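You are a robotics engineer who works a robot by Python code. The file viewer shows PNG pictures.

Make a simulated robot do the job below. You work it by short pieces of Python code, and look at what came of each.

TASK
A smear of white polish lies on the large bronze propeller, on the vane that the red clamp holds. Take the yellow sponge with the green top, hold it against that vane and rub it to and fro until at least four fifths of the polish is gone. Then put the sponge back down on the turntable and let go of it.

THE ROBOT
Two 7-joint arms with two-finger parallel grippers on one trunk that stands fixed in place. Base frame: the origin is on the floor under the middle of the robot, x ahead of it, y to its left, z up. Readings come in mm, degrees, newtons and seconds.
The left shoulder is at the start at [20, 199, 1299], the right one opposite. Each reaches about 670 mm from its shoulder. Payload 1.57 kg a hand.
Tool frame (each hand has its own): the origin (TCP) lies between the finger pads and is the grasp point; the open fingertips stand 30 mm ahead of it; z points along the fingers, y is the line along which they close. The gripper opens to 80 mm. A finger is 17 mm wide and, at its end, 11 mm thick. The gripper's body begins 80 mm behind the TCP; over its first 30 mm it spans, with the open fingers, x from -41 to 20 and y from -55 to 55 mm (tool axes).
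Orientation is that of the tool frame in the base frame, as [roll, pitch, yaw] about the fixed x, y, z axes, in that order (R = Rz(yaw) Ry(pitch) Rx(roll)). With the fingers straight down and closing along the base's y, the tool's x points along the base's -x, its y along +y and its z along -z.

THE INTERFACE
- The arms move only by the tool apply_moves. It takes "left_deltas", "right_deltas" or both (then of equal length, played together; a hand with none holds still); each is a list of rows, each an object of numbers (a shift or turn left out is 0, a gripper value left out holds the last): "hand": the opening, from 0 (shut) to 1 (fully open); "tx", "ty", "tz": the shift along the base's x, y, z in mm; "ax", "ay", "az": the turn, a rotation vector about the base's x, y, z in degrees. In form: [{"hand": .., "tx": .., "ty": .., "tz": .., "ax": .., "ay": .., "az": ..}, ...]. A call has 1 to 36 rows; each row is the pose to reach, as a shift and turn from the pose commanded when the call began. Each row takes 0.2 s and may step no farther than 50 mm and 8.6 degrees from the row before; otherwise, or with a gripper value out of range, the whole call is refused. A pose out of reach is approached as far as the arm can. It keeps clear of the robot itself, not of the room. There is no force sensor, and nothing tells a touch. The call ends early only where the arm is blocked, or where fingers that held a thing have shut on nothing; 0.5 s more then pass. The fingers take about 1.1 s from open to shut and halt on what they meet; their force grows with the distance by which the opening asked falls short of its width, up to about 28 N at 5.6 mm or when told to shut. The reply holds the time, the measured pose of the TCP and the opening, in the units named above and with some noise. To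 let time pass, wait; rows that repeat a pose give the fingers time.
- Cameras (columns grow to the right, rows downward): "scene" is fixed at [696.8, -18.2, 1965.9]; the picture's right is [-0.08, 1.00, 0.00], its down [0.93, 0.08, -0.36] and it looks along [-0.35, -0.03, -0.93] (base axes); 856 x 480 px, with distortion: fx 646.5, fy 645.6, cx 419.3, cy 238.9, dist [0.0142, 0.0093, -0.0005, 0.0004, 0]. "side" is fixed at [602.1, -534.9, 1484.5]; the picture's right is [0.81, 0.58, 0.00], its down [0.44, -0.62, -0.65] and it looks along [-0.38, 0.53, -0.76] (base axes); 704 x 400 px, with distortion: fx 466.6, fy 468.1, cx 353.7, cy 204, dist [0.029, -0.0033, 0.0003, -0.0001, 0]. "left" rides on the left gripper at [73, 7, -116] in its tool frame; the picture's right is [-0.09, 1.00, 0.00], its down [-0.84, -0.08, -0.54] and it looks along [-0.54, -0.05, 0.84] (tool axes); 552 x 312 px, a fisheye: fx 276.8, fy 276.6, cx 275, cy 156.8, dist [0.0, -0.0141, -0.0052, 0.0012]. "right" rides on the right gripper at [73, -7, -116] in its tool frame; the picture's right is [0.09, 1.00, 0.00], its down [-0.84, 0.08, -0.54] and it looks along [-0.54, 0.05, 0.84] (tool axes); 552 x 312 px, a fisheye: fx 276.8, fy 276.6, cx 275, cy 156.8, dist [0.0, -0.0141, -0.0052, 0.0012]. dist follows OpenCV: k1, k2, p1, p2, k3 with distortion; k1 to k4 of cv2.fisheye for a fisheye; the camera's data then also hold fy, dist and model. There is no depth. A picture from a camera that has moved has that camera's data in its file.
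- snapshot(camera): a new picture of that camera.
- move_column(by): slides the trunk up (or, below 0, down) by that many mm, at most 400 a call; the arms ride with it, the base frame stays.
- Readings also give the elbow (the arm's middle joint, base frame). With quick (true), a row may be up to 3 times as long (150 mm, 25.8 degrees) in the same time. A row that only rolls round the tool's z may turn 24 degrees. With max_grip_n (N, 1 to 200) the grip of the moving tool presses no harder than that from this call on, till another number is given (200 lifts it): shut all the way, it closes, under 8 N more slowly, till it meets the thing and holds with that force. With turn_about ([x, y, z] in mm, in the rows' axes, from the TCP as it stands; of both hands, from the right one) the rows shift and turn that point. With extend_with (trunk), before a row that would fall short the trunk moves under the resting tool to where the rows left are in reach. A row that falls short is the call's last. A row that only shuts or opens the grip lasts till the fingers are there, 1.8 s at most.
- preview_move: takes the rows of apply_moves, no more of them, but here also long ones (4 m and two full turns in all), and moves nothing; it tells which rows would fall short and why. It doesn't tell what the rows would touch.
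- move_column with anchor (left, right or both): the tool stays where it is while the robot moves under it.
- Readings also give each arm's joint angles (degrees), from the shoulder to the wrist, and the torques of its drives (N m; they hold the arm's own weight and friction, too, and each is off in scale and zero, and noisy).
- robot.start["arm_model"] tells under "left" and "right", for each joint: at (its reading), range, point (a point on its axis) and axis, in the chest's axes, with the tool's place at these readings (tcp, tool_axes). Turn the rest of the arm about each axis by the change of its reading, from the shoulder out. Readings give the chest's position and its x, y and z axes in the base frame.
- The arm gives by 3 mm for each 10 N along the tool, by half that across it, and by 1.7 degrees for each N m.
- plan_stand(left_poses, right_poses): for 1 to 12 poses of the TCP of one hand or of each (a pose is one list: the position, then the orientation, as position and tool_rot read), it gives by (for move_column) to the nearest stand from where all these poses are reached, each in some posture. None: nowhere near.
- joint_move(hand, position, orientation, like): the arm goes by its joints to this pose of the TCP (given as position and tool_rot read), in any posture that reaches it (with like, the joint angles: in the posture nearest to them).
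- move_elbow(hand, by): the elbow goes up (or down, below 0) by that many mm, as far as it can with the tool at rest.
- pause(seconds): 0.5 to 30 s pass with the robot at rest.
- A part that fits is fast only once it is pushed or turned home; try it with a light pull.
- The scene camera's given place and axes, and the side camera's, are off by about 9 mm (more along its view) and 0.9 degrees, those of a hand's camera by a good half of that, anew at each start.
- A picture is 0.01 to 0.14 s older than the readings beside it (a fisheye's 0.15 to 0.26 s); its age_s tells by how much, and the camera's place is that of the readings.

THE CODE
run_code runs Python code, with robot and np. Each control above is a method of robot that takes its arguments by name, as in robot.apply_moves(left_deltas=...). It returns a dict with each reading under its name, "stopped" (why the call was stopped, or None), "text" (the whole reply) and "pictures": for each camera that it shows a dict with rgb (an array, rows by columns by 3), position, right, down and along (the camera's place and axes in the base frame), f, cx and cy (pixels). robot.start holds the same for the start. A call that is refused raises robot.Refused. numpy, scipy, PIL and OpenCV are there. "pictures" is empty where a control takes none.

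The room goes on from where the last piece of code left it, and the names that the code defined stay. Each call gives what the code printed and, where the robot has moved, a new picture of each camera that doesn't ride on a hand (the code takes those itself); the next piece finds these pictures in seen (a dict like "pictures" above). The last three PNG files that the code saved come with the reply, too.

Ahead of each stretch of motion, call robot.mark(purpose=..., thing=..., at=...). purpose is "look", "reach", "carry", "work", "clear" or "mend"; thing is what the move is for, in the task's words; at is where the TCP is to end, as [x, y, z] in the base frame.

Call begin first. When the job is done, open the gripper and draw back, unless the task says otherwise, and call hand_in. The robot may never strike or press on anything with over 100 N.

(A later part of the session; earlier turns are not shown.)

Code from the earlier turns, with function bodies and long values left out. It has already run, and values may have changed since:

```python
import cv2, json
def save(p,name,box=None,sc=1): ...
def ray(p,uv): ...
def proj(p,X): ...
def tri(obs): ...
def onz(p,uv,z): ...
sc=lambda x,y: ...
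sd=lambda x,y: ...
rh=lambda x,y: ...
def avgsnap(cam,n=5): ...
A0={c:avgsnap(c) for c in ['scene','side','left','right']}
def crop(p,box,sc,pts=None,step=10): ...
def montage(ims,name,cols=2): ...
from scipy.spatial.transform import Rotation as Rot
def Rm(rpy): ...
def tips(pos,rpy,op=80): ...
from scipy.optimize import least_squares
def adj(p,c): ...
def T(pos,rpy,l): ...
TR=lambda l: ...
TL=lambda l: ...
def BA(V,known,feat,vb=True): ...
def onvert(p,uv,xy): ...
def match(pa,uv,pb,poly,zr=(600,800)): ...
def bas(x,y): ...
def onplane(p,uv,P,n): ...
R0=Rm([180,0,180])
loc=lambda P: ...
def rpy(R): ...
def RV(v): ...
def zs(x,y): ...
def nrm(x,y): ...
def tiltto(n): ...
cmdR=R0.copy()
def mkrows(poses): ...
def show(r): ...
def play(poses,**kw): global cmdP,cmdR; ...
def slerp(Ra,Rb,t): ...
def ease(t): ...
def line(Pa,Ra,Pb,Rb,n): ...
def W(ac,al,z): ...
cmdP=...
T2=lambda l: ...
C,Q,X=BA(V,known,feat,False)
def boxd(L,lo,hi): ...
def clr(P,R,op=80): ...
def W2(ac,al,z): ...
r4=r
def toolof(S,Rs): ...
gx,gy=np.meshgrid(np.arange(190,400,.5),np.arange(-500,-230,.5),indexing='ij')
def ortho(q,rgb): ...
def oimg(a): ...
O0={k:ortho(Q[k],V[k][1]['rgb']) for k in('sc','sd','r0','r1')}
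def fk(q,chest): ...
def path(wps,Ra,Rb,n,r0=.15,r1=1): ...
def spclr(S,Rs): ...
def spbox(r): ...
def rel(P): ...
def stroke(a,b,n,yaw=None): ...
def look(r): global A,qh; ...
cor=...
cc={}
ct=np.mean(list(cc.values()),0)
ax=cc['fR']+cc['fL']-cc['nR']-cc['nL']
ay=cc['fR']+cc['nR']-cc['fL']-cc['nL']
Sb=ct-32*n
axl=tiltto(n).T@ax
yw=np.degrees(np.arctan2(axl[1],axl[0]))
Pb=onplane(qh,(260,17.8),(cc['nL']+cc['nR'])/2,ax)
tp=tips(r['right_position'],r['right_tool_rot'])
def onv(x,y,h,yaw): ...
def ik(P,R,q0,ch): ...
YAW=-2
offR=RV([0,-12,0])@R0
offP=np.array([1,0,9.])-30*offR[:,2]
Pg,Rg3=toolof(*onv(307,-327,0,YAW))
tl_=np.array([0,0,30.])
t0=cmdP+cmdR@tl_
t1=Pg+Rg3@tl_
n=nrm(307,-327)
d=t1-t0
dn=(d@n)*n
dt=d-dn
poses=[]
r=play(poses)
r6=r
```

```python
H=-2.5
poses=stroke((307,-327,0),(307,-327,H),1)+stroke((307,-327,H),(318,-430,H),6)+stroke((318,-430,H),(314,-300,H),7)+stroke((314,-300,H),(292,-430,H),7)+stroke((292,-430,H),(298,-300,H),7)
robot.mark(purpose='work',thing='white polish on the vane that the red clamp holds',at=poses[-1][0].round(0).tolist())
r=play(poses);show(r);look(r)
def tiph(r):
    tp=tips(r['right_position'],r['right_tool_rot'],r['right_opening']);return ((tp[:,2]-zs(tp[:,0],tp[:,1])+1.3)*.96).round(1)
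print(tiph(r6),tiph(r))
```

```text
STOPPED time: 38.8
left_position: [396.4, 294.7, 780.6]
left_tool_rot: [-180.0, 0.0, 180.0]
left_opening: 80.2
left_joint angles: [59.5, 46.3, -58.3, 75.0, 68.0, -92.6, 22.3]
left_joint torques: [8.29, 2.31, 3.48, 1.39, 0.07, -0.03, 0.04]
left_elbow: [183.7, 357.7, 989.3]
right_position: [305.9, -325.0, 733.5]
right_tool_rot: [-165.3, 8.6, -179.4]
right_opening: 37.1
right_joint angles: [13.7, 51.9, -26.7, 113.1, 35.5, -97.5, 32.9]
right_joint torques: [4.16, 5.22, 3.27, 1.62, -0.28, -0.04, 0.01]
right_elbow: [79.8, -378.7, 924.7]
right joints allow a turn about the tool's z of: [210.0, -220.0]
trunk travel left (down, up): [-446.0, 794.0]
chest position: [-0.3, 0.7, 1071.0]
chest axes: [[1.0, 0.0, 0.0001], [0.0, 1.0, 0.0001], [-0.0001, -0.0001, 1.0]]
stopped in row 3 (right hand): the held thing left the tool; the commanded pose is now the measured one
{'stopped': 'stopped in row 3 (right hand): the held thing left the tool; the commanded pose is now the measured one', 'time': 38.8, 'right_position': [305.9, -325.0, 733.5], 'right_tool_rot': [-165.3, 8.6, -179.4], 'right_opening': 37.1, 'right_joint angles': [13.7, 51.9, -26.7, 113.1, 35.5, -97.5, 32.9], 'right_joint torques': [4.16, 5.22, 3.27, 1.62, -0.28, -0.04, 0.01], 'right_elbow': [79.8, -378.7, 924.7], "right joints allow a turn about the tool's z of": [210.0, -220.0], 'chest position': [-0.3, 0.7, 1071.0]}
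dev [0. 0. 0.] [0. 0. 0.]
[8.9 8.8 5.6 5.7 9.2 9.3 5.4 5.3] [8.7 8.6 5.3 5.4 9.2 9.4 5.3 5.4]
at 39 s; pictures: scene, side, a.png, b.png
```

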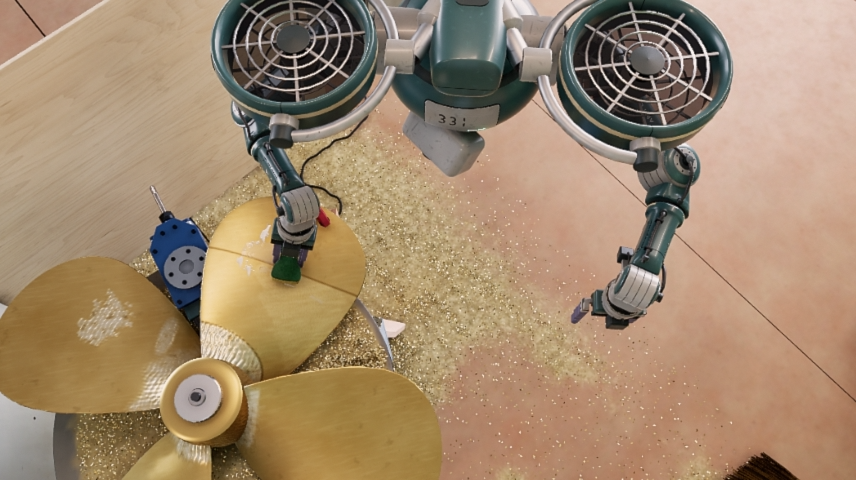

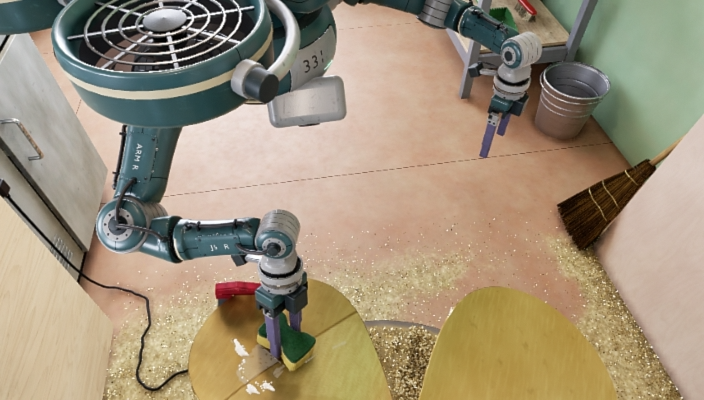

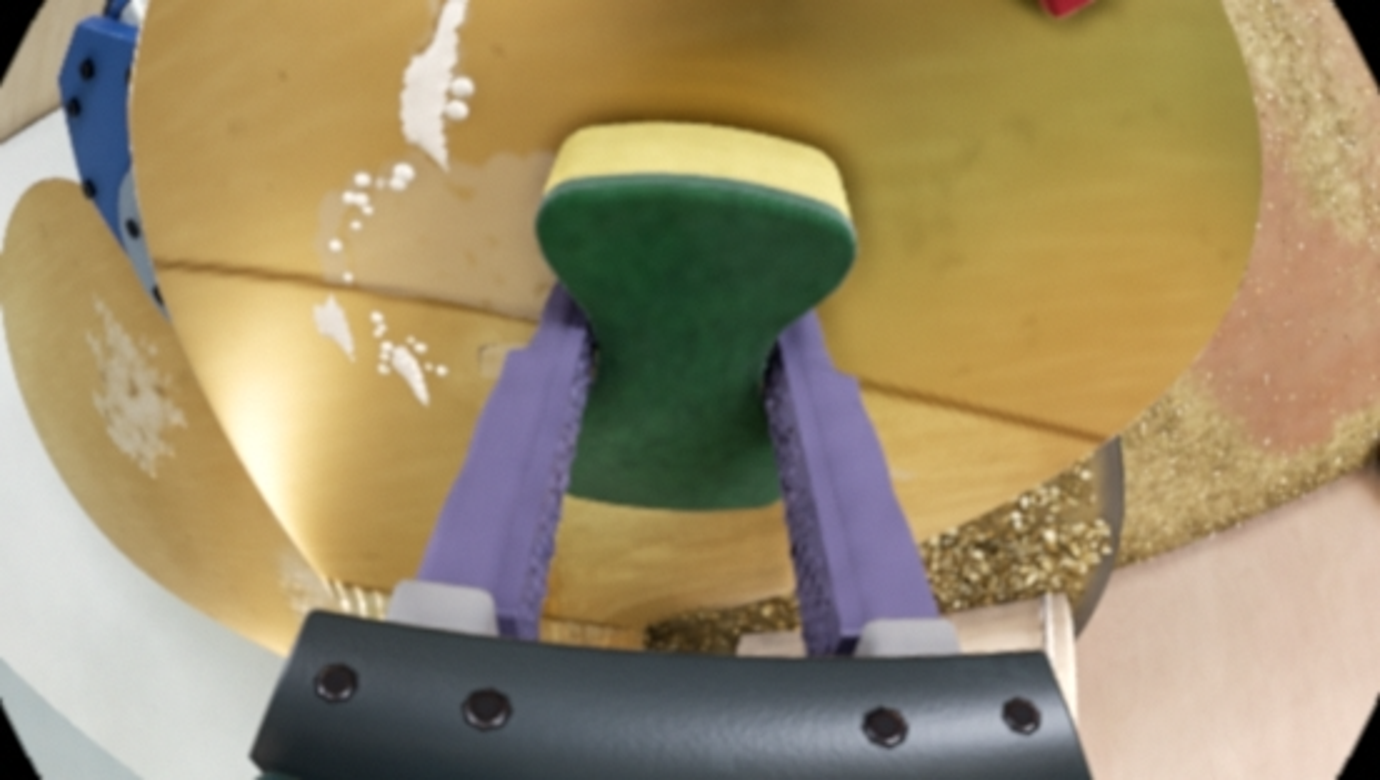

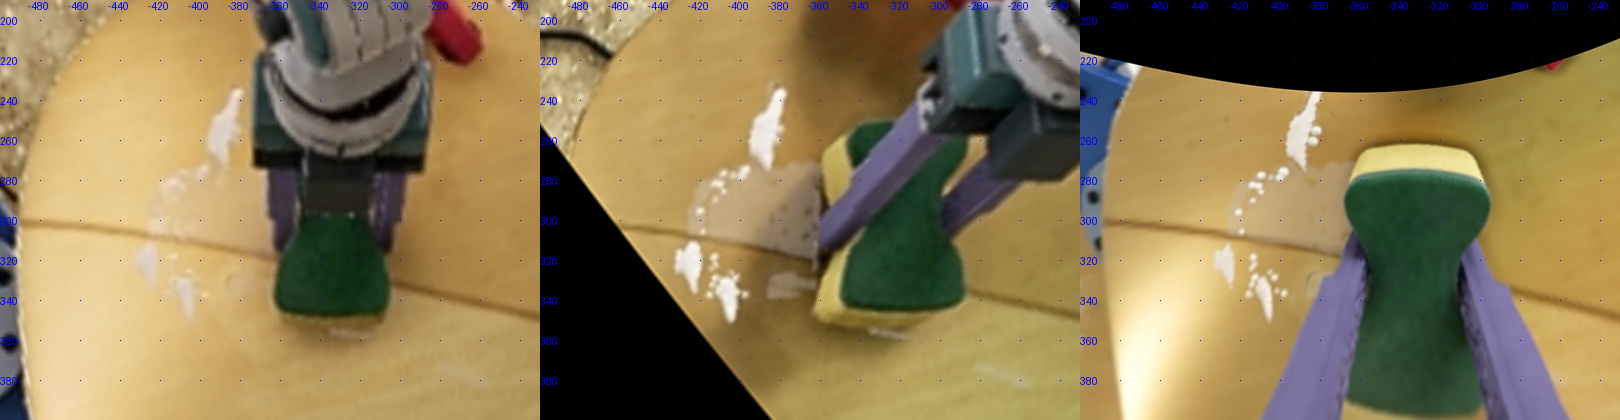

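```python
P,R=toolof(*onv(308,-335,H,YAW))
robot.mark(purpose='work',thing='white polish on the vane that the red clamp holds',at=toolof(*onv(314,-300,H,YAW))[0].round(0).tolist())
poses=[(P,R,0)]+stroke((308,-335,H),(318,-430,H),7)+stroke((318,-430,H),(314,-300,H),7)
r=play(poses,max_grip_n=9);show(r);look(r);print(tiph(r))
```

```text
{'stopped': None, 'time': 42.3, 'right_position': [312.7, -292.5, 722.9], 'right_tool_rot': [-164.3, 6.8, -179.4], 'right_opening': 37.1, 'right_joint angles': [19.0, 43.9, -32.7, 109.7, 30.4, -102.5, 34.6], 'right_joint torques': [4.48, 3.06, 2.23, 1.54, 0.31, -0.06, 0.02], 'right_elbow': [101.9, -352.6, 908.5], "right joints allow a turn about the tool's z of": [200.0, -230.0], 'chest position': [0.1, 0.3, 1071.1]}
dev [ 0.8 -1.4  1.5] [-0.35 -0.05  0.04]
[7.4 7.4 4.1 4.3 7.5 7.6 3.7 3.6]
at 42 s; pictures: scene, side, a.png, b.png
```

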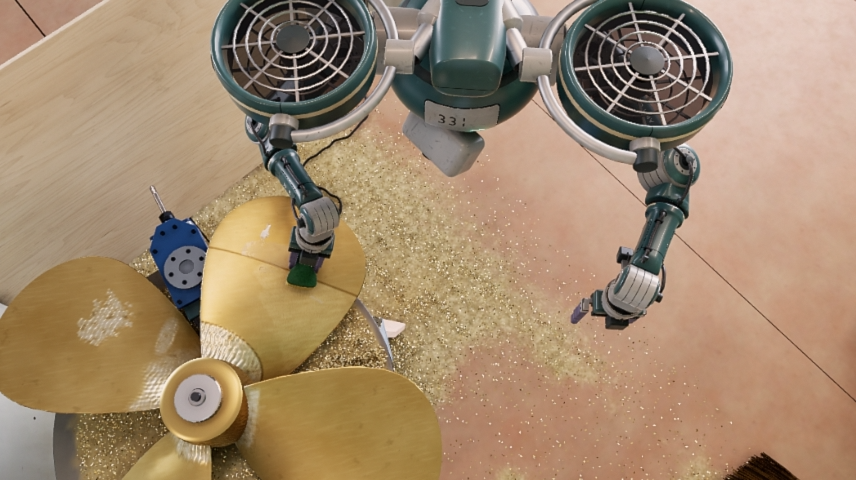

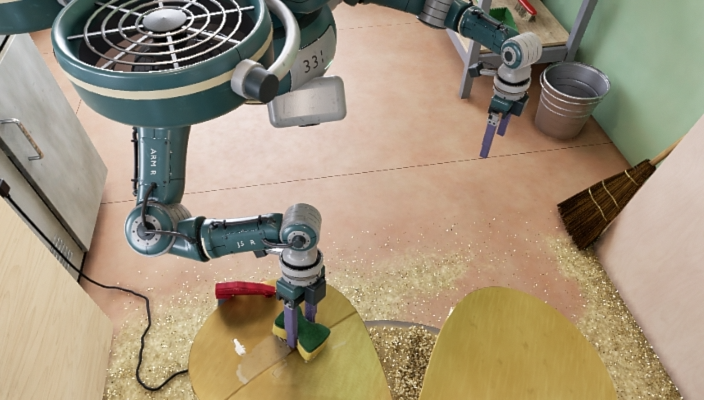

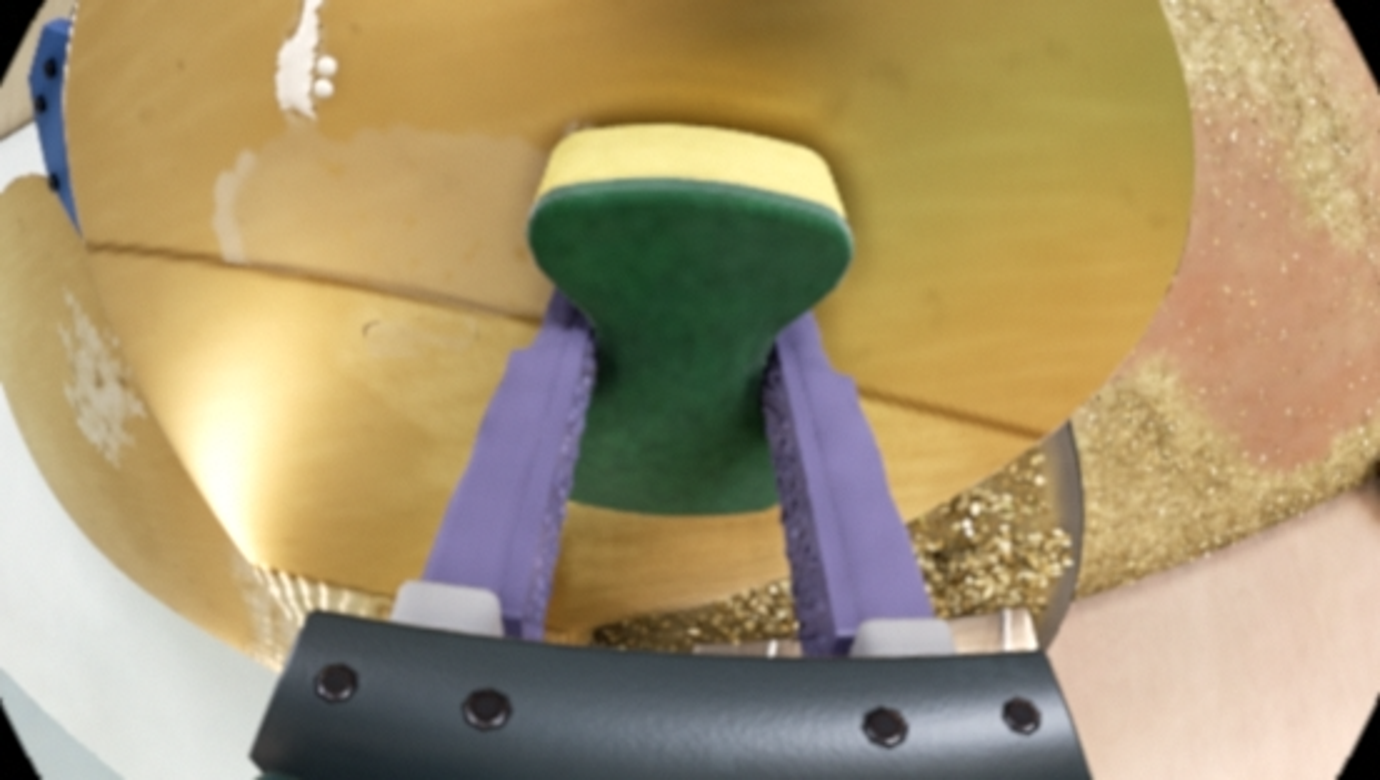

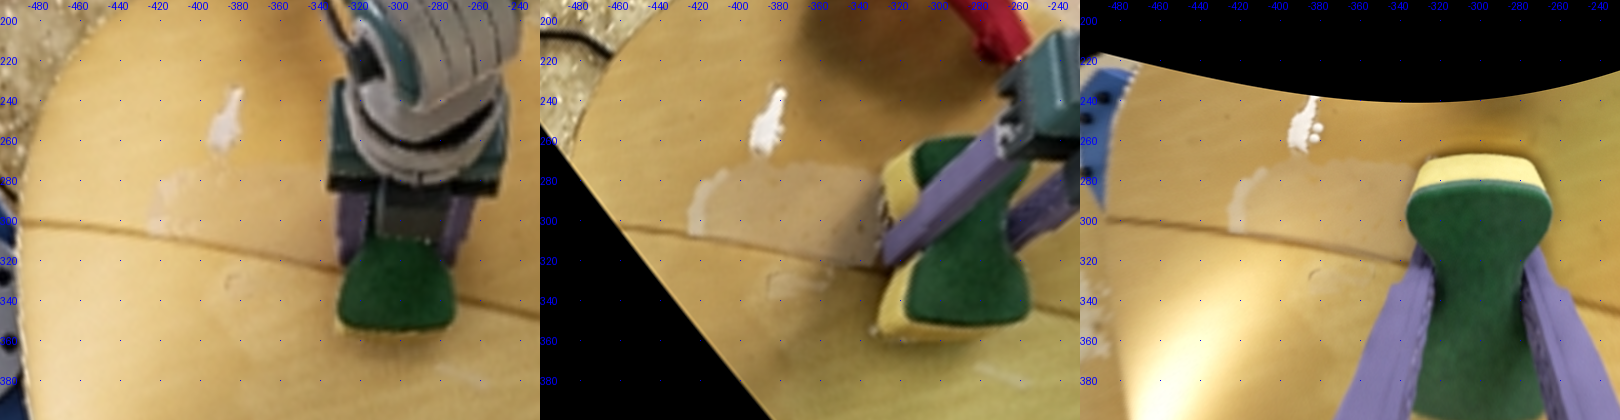

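```python
def zig(pts,ns):
    o=[]
    for a,b,n in zip(pts[:-1],pts[1:],ns): o+=stroke((*a,H),(*b,H),n)
    return o
poses=zig([(314,-300),(288,-440),(276,-340),(258,-422),(262,-350),(285,-440),(298,-295)],[7,5,5,4,5,7])
robot.mark(purpose='work',thing='white polish on the vane that the red clamp holds',at=poses[-1][0].round(0).tolist())
r=play(poses);show(r);look(r);print(tiph(r))
```

```text
{'stopped': None, 'time': 49.6, 'right_position': [296.4, -289.0, 723.2], 'right_tool_rot': [-165.4, 6.7, -179.4], 'right_opening': 32.3, 'right_joint angles': [16.8, 46.6, -33.2, 114.3, 32.6, -102.4, 38.0], 'right_joint torques': [3.48, 3.49, 2.53, 1.93, 0.22, -0.06, 0.1], 'right_elbow': [93.0, -362.7, 914.1], "right joints allow a turn about the tool's z of": [200.0, -230.0], 'chest position': [0.5, -0.8, 1071.1]}
dev [ 0.3 -2.4  1.4] [ 0.02 -0.2   0.24]
[7.  6.9 3.6 3.7 7.2 7.3 3.4 3.4]
at 50 s; pictures: scene, side, a.png, b.png
```

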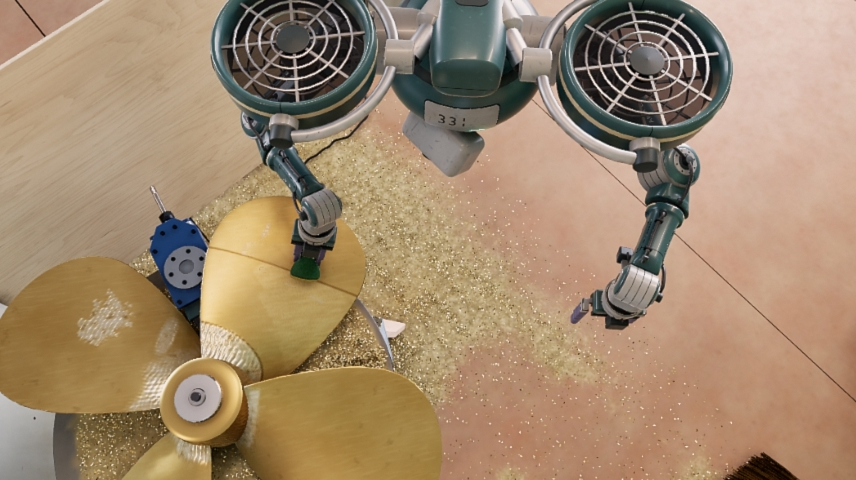

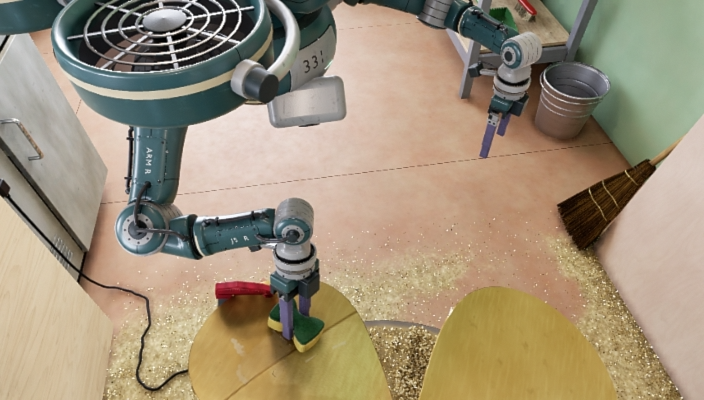

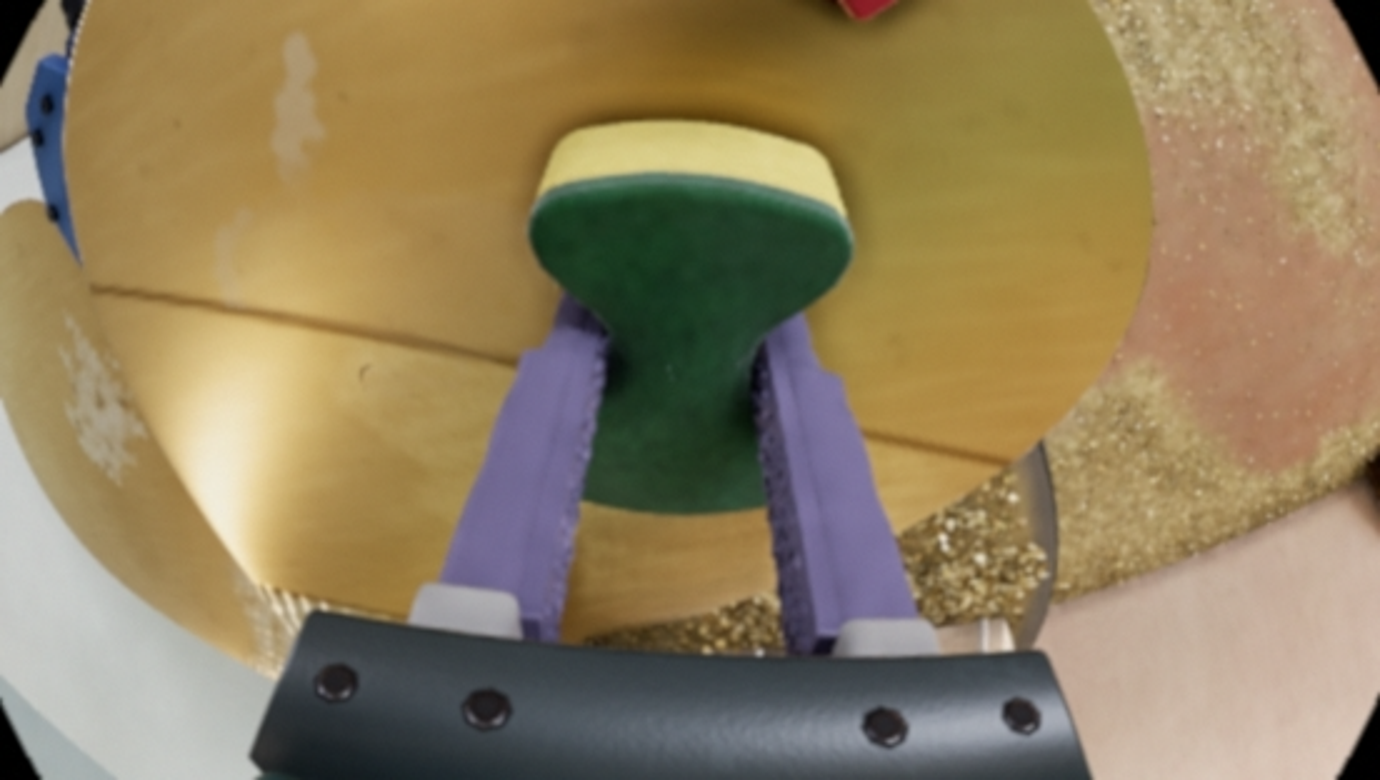

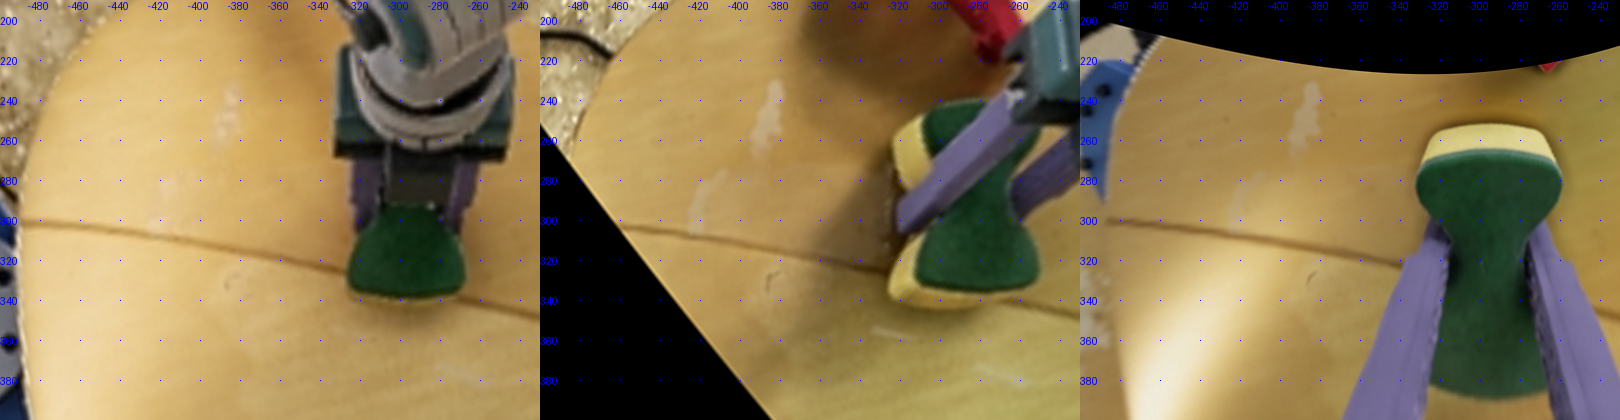

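```python
from scipy import ndimage as ndi
def wh(a):
    a=cv2.GaussianBlur(a.astype(np.float32),(0,0),1.5);return a[...,2]/a[...,0]
w0=wh(O0['sd']);m0=ndi.binary_dilation((w0>.62)&(gx>225)&(gx<352)&(gy>-440)&(gy<-295),iterations=4)
m0|=(gx>228)&(gx<270)&(gy>-396)&(gy<-374)
def excess(a,valid):
    w=wh(a);ring=ndi.binary_dilation(m0,iterations=30)&~ndi.binary_dilation(m0,iterations=4)&valid
    lineside=(gx>318+(gy+360)*.19)*np.clip((gy+395)/15,0,1)
    B=np.concatenate([bas(gx,gy),lineside[...,None]],-1)
    c=np.linalg.lstsq(B[ring],w[ring],rcond=None)[0];return w-B@c
def report(A,valid):
    ims=[]
    for k,c in(('sd','side'),('sc','scene')):
        e0=excess(O0[k],valid);e=excess(ortho(Q[k],A[c]['rgb']),valid);m=m0&valid
        film=(gx>280)&(gx<310)&(gy>-355)&(gy<-345)
        print(k,'left',(e[m].sum()/e0[m].sum()).round(3),'film',e0[film].mean().round(3),e[film].mean().round(3),'area>.05',((e>.05)&m).sum()/((e0>.05)&m).sum())
        ims+=[oimg(np.repeat(np.clip(v*1000+60,0,255).astype(np.uint8)[...,None],3,2)) for v in(e0,e)]
    montage(ims,'d.png')
report(A,gy<-340)
```

```text
code27:4: RuntimeWarning: invalid value encountered in divide
  a=cv2.GaussianBlur(a.astype(np.float32),(0,0),1.5);return a[...,2]/a[...,0]
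sd left 0.169 film 0.419 0.088 area>.05 0.5970815637591201
code27:18: RuntimeWarning: invalid value encountered in cast
  ims+=[oimg(np.repeat(np.clip(v*1000+60,0,255).astype(np.uint8)[...,None],3,2)) for v in(e0,e)]
sc left 0.056 film 0.402 0.033 area>.05 0.12443389335281227
at 50 s; pictures: d.png
```

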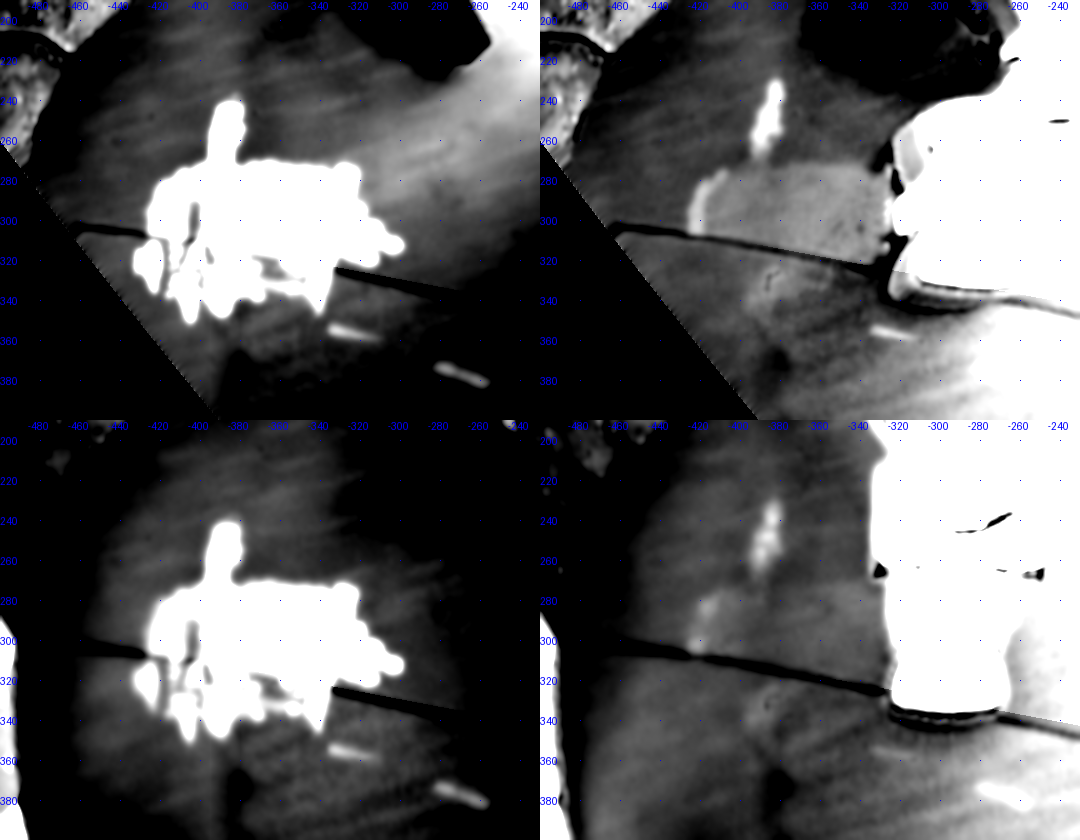

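```python
poses=zig([(298,-295),(298,-445),(294,-305),(258,-420),(258,-352),(296,-445),(304,-288)],[7,7,6,4,5,7])
robot.mark(purpose='work',thing='white polish on the vane that the red clamp holds',at=poses[-1][0].round(0).tolist())
r=play(poses);show(r);look(r);print(tiph(r))
import warnings;warnings.filterwarnings('ignore')
report(A,gy<-335)
```

```text
{'stopped': None, 'time': 57.5, 'right_position': [303.3, -280.3, 720.9], 'right_tool_rot': [-164.8, 6.3, -179.5], 'right_opening': 32.4, 'right_joint angles': [19.2, 44.3, -35.3, 111.9, 31.5, -103.2, 38.0], 'right_joint torques': [3.48, 2.65, 1.72, 2.03, 0.14, -0.01, 0.11], 'right_elbow': [100.8, -354.1, 906.0], "right joints allow a turn about the tool's z of": [190.0, -230.0], 'chest position': [0.5, -0.7, 1071.3]}
dev [ 1.  -0.9  1.6] [-0.28 -0.13  0.1 ]
[7.7 7.6 4.3 4.4 7.8 7.8 4.  3.9]
sd left 0.068 film 0.417 0.058 area>.05 0.2565074987071195
sc left 0.013 film 0.403 0.017 area>.05 0.05330882352941176
at 57 s; pictures: scene, side, a.png, b.png, d.png
```

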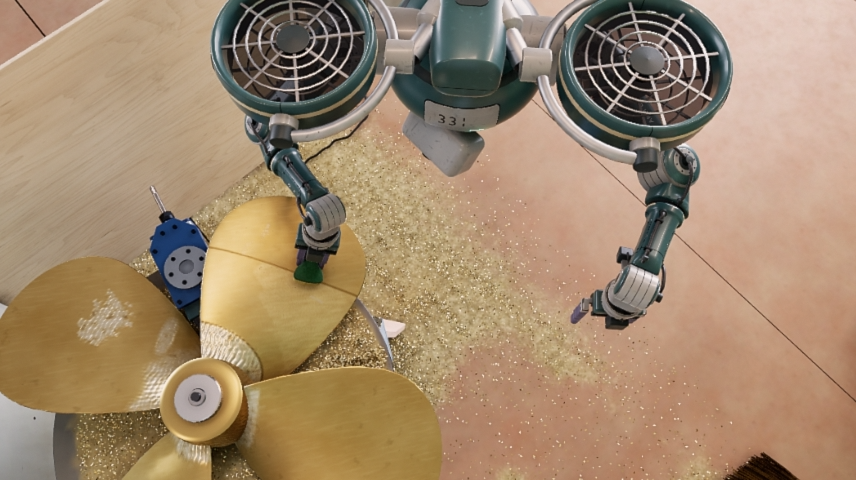

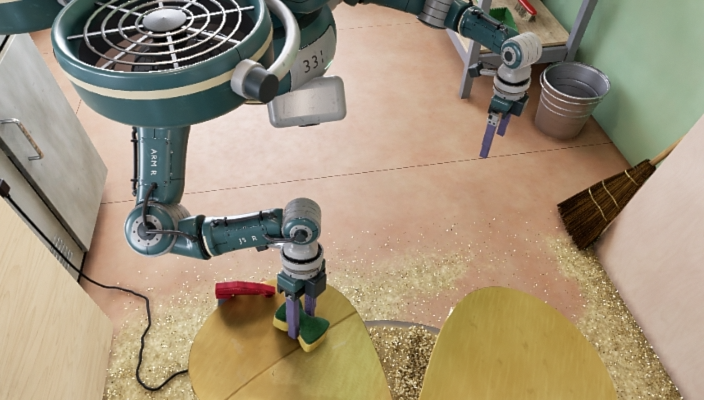

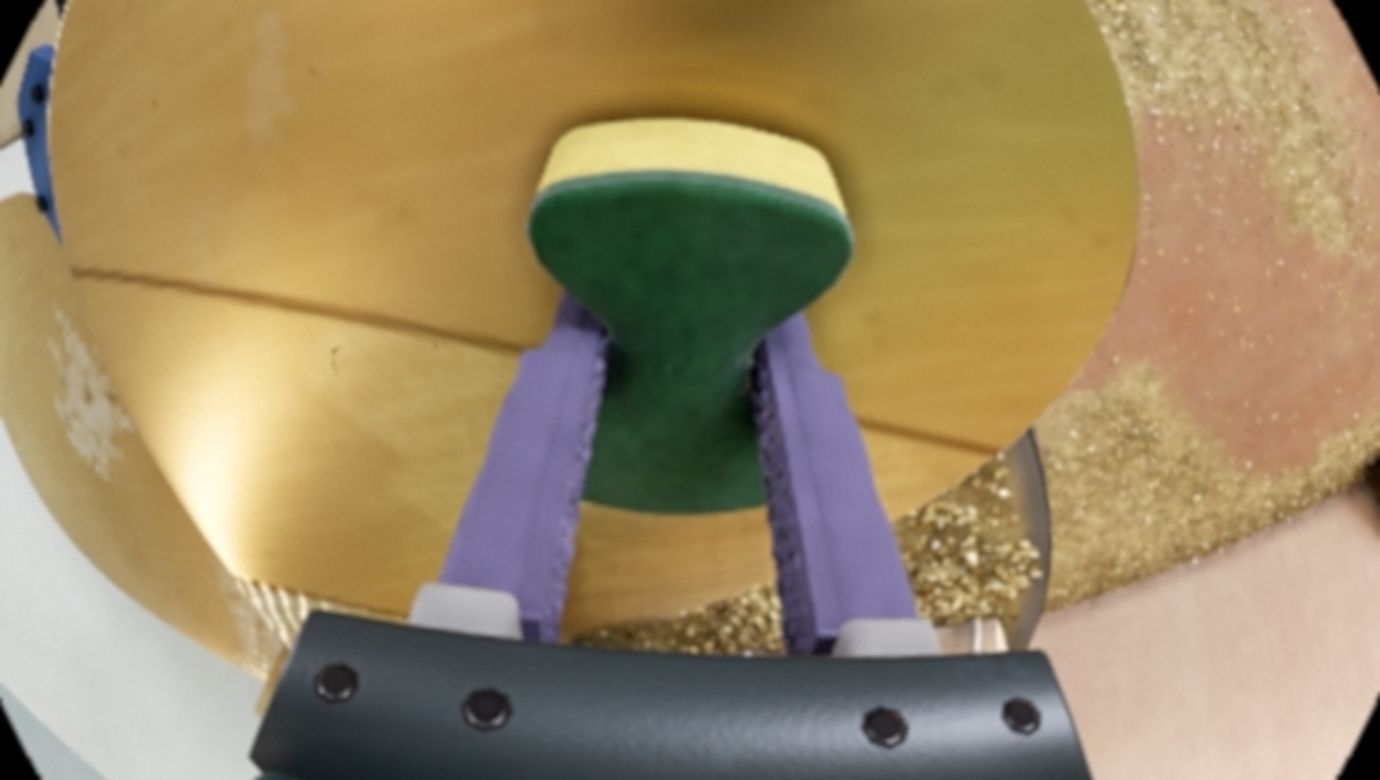

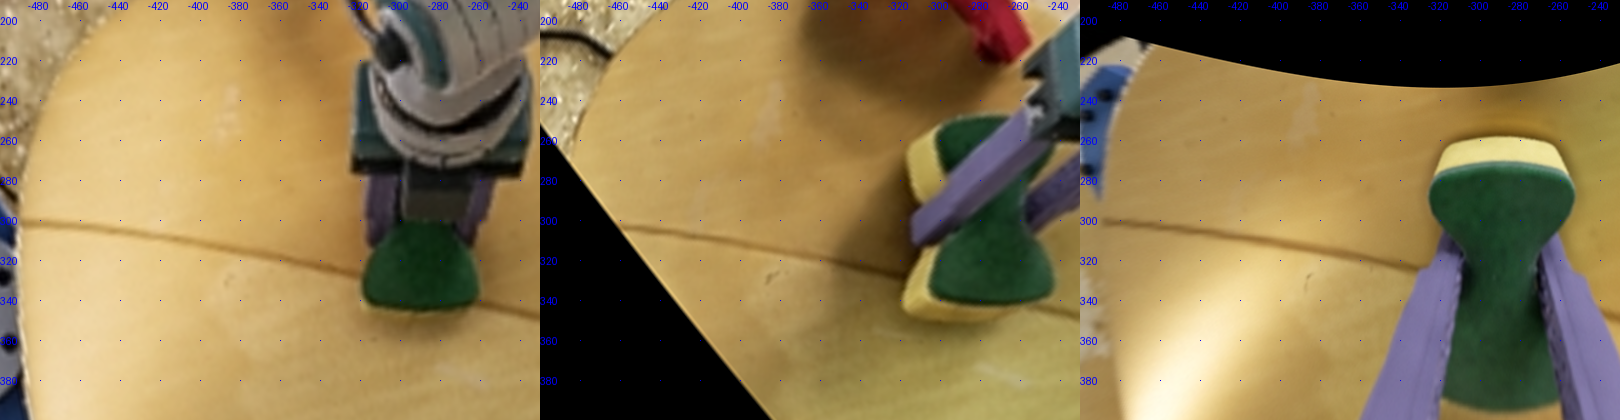

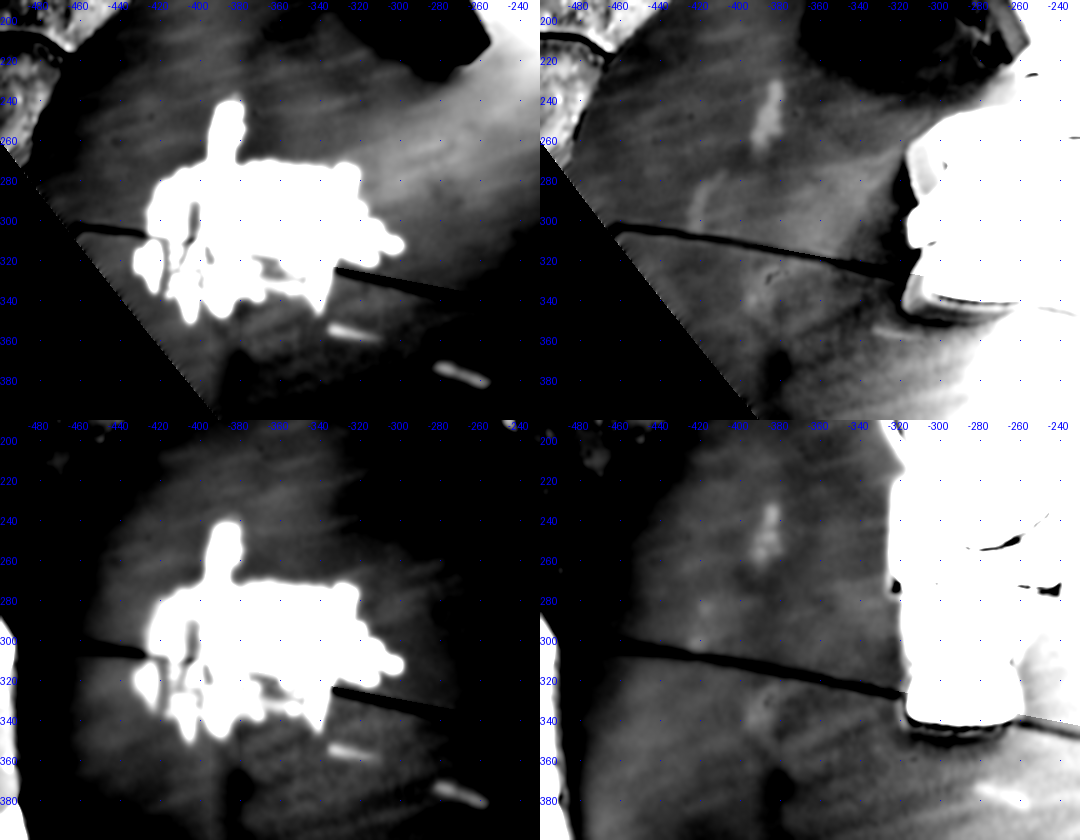

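```python
print('block2',[loc(onz(Q['r2'],np.array(uv)/2.5,598.5)) for uv in[(908,283),(975,298),(840,355),(738,462)]])
bias=np.array([.3,.6,.9])
Sa,Ra=onv(304,-288,-3.5,YAW)
Sd=np.array([451,-176,597.5]);Rd=RV([0,0,-41])
wps=[Sa,[310,-278,708],[365,-225,716],[428,-172,685],[447,-169,635],Sd]
print([spclr(*q) for q in path(wps,Ra,Rd,40,.1,.75)])
print([float(clr(*toolof(*q),33)[0]) for q in path(wps,Ra,Rd,20,.1,.75)],clr(*toolof(Sd,Rd),69))
print([np.hypot(*((Sd+Rd@[a,b,0])[:2]-[602.2,-436.6])).round() for a in(-44,44) for b in(-29,29)])
poses=[toolof(*q) for q in path(wps,Ra,Rd,16,.1,.75)]
print(robot.preview_move(right_deltas=mkrows(poses))['text'])
print(ik(*poses[-1],np.array(r4['right_joint angles']),r['chest position']))
V2=np.array([[556,-319.6,746.5],[538.6,-265.3,745.2],[525.7,-209.9,744.5],[518.2,-153.5,743],[520.7,-96,739]]);V2=np.concatenate([np.linspace(a,b,20) for a,b in zip(V2[:-1],V2[1:])])
print([round(boxd((V2-P)@R,[-45,-55,-200],[40,55,-80])) for P,R in poses])
```

```text
block2 [array([111.2,  22.7, 598.5]), array([146.2,  27.2, 598.5]), array([ 98.5,  88.9, 598.5]), array([ 69.6, 247.2, 598.5])]
[-2.0, 2.7, 7.8, 13.2, 18.8, 23.9, 28.5, 32.7, 36.3, 39.3, 41.8, 43.8, 45.4, 46.6, 47.7, 48.7, 49.8, 50.7, 51.3, 51.6, 51.3, 50.3, 47.8, 44.4, 40.0, 33.9, 27.5, 20.1, 20.3, 21.3, 22.3, 22.9, 23.0, 22.8, 22.4, 21.9, 21.3, 20.7, 20.1, 19.5]
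[131.8, 131.9, 131.5, 128.6, 122.4, 112.2, 100.0, 87.0, 75.9, 67.3, 61.0, 53.7, 45.8, 37.9, 31.8, 29.0, 29.0, 27.1, 24.0, 22.9] [  5.1  -3.6 603.8]
[np.float64(336.0), np.float64(353.0), np.float64(251.0), np.float64(272.0)]
every row is in reach
[ 48.  -1. -25.  27.   7. -66.  58.]
[189, 189, 185, 175, 160, 142, 125, 110, 96, 81, 63, 45, 27, 17, 17, 18]
at 57 s; pictures: scene, side
```

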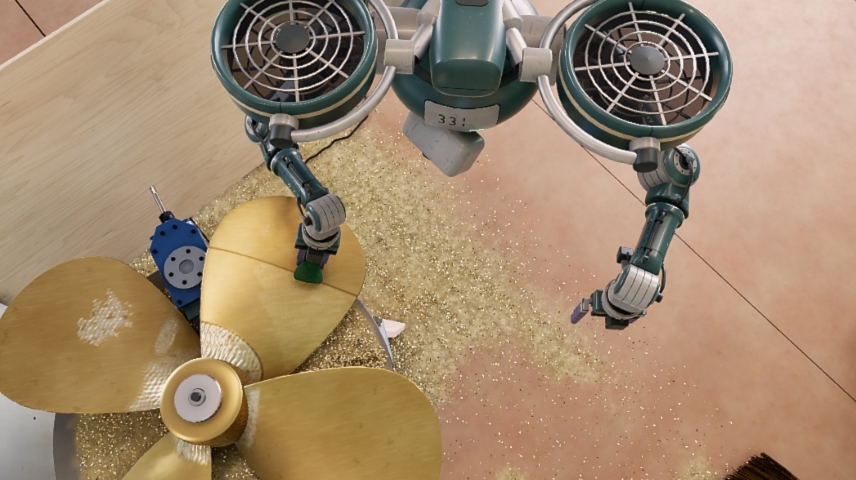

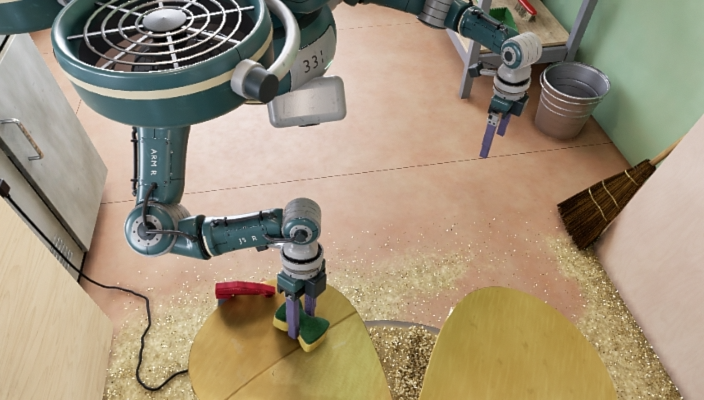

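```python
robot.mark(purpose='carry',thing='yellow sponge, back onto the turntable',at=poses[-1][0].round(0).tolist())
r=play(poses);show(r);look(r)
report(A,(gy<-290)&(gx>225))
print(tips(r['right_position'],r['right_tool_rot'],r['right_opening'])[:,2].min(),clr(np.array(r['right_position']),Rm(r['right_tool_rot']),69))
```

```text
{'stopped': None, 'time': 61.0, 'right_position': [446.8, -173.7, 635.5], 'right_tool_rot': [180.0, 12.0, 139.0], 'right_opening': 32.4, 'right_joint angles': [50.3, 2.4, -44.8, 27.2, 25.2, -65.0, 62.7], 'right_joint torques': [7.54, 0.24, 0.79, 2.19, -0.22, 0.23, 0.14], 'right_elbow': [216.4, -191.5, 930.0], "right joints allow a turn about the tool's z of": [120.0, -240.0], 'chest position': [1.9, -1.0, 1071.5]}
dev [ 0.1 -0.5  0.6] [-0.  0. -0.]
sd left 0.043 film 0.401 0.024 area>.05 0.05639767516574666
sc left 0.036 film 0.403 0.01 area>.05 0.04579995892380365
604.3883226060349 [  4.7  -4.  604.4]
at 63 s; pictures: scene, side, a.png, b.png, d.png
```

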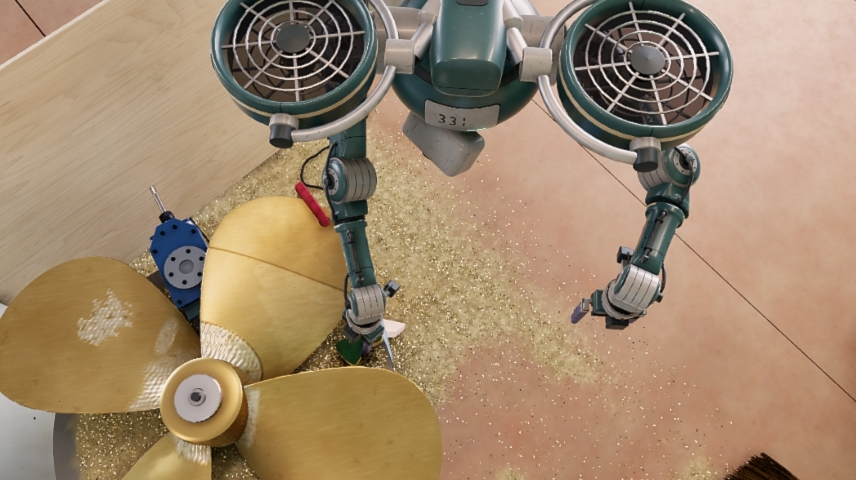

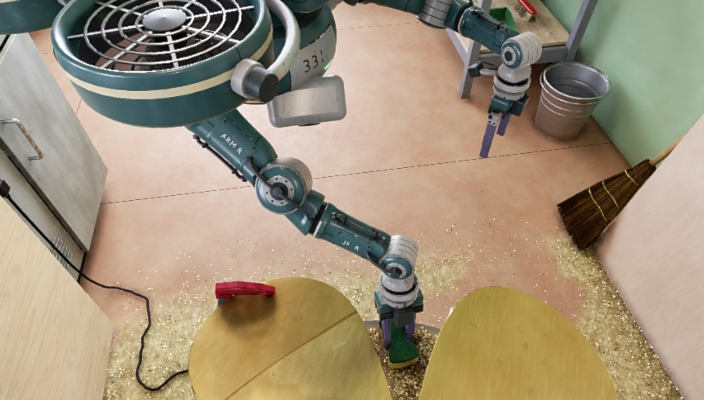

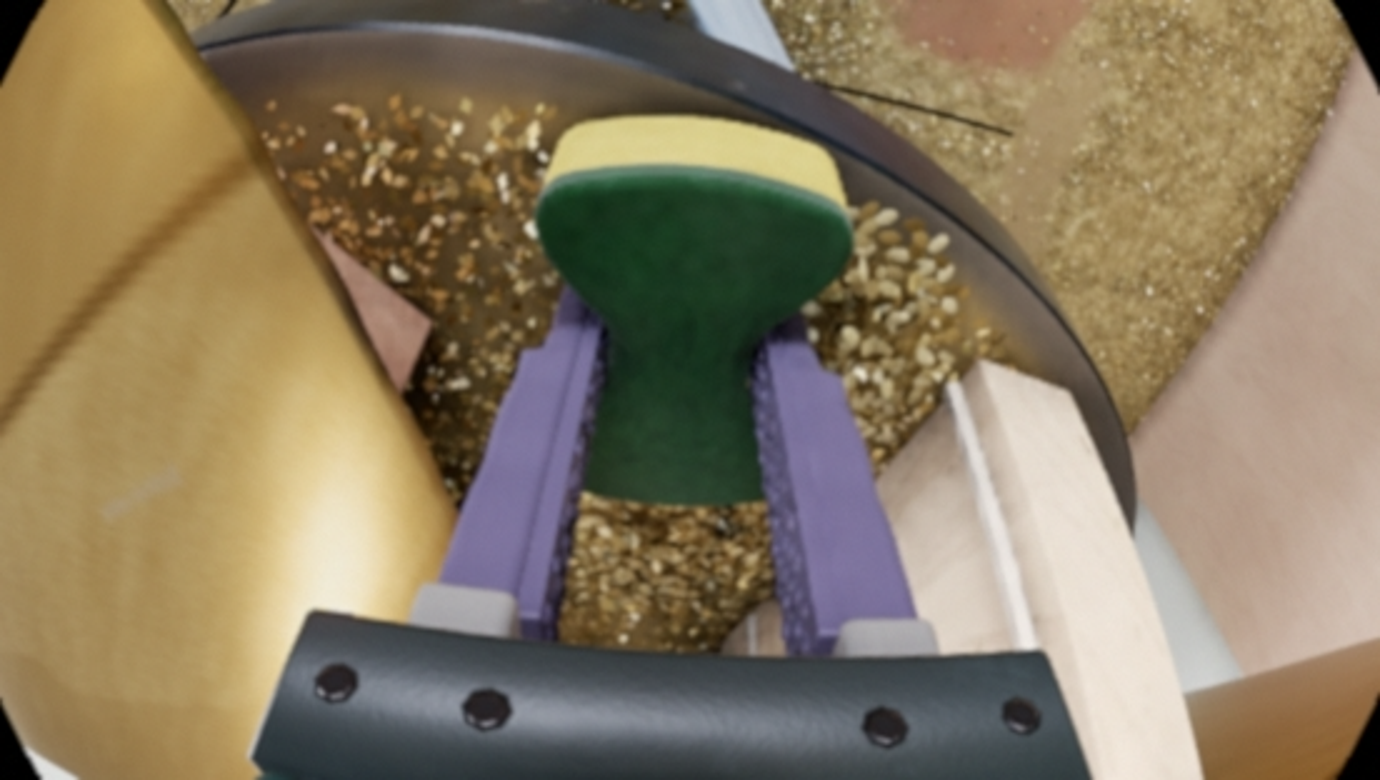

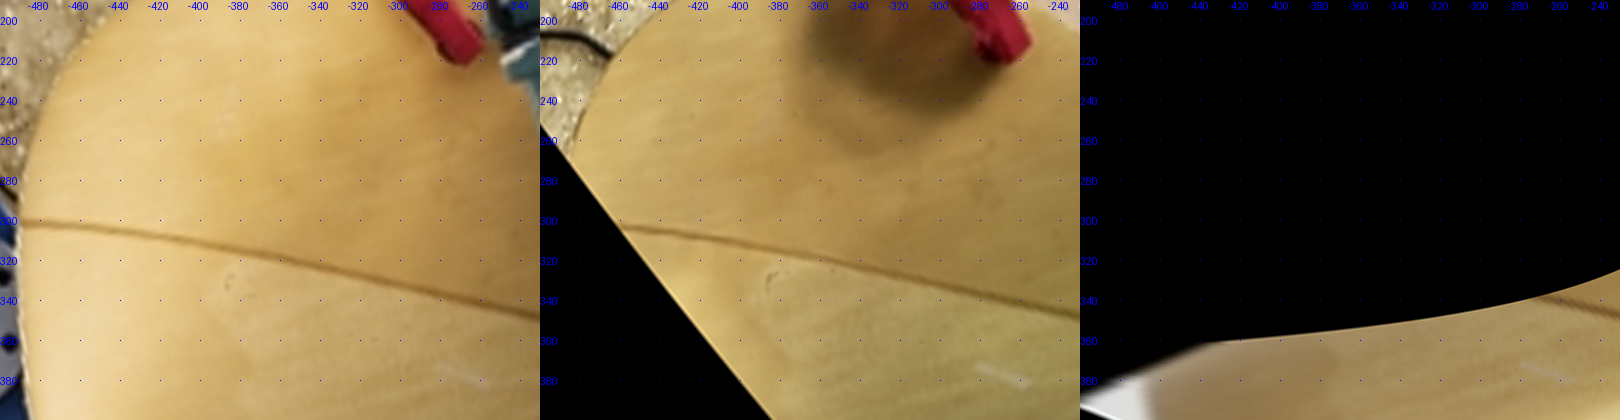

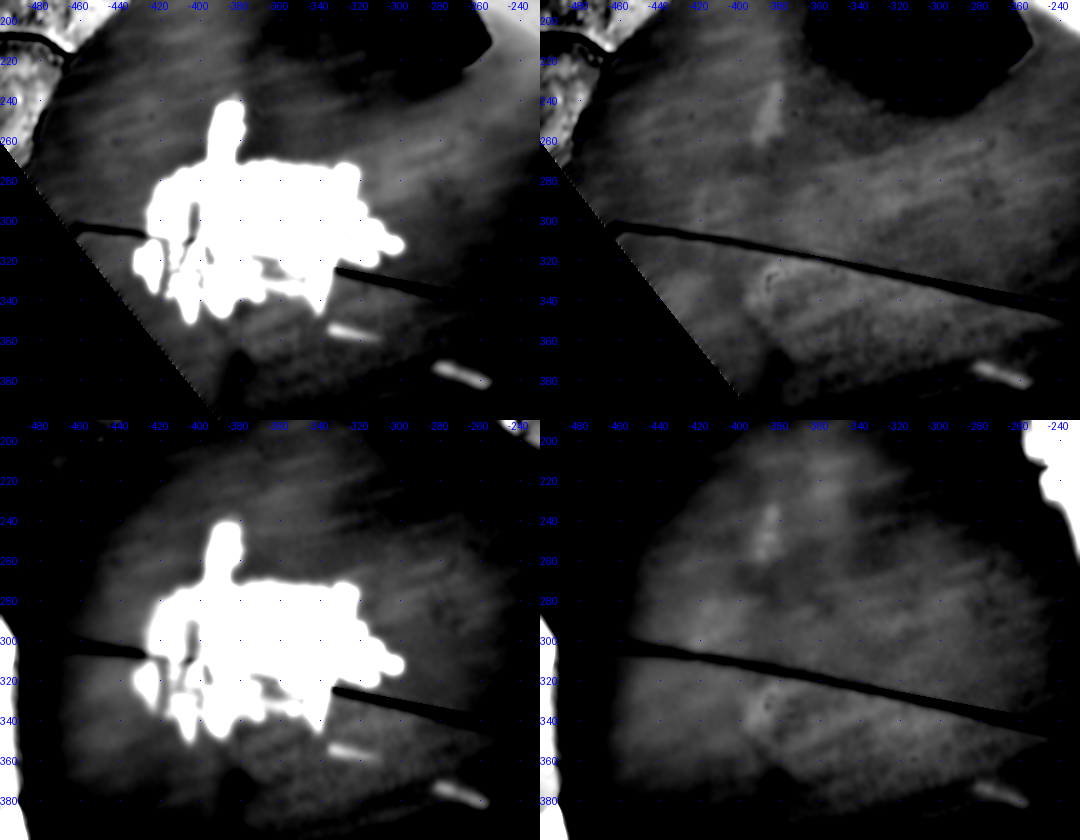

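```python
P0_=cmdP.copy();zt_=cmdR[:,2]
Pend=np.array([365,-135,790.])
ret=path([P0_,P0_-20*zt_,P0_-45*zt_,[418,-150,735],Pend],cmdR,cmdR,8)
poses=[(P0_,cmdR,68/80)]+[(P,R,1.0 if i>=3 else None) for i,(P,R) in enumerate(ret)]
cl=[float(clr(p[0],p[1],80 if p[2]==1 else 68)[0]) for p in poses];print(cl)
assert min(cl)>4
robot.mark(purpose='clear',thing='yellow sponge on the turntable',at=Pend.tolist())
r=play(poses);show(r)
A={c:avgsnap(c,1) for c in ['scene','side','right']}
save(A['right'],'a.png',None,2)
montage([crop(A0['scene'],(130,160,450,420),2.6,step=50),crop(A['scene'],(130,160,450,420),2.6,step=50)],'b.png')
```

```text
[5.6, 8.8, 9.1, 21.4, 43.0, 64.5, 80.7, 92.7, 101.6]
{'stopped': None, 'time': 66.0, 'right_position': [363.3, -136.0, 790.4], 'right_tool_rot': [180.0, 12.1, 139.0], 'right_opening': 80.1, 'right_joint angles': [44.3, 20.7, -47.2, 101.3, 35.5, -115.1, 90.0], 'right_joint torques': [7.2, -0.05, 2.6, 2.09, -0.11, 0.06, 0.09], 'right_elbow': [194.1, -266.8, 919.4], "right joints allow a turn about the tool's z of": [80.0, -280.0], 'chest position': [1.6, -1.1, 1071.3]}
at 68 s; pictures: scene, side, a.png, b.png
```

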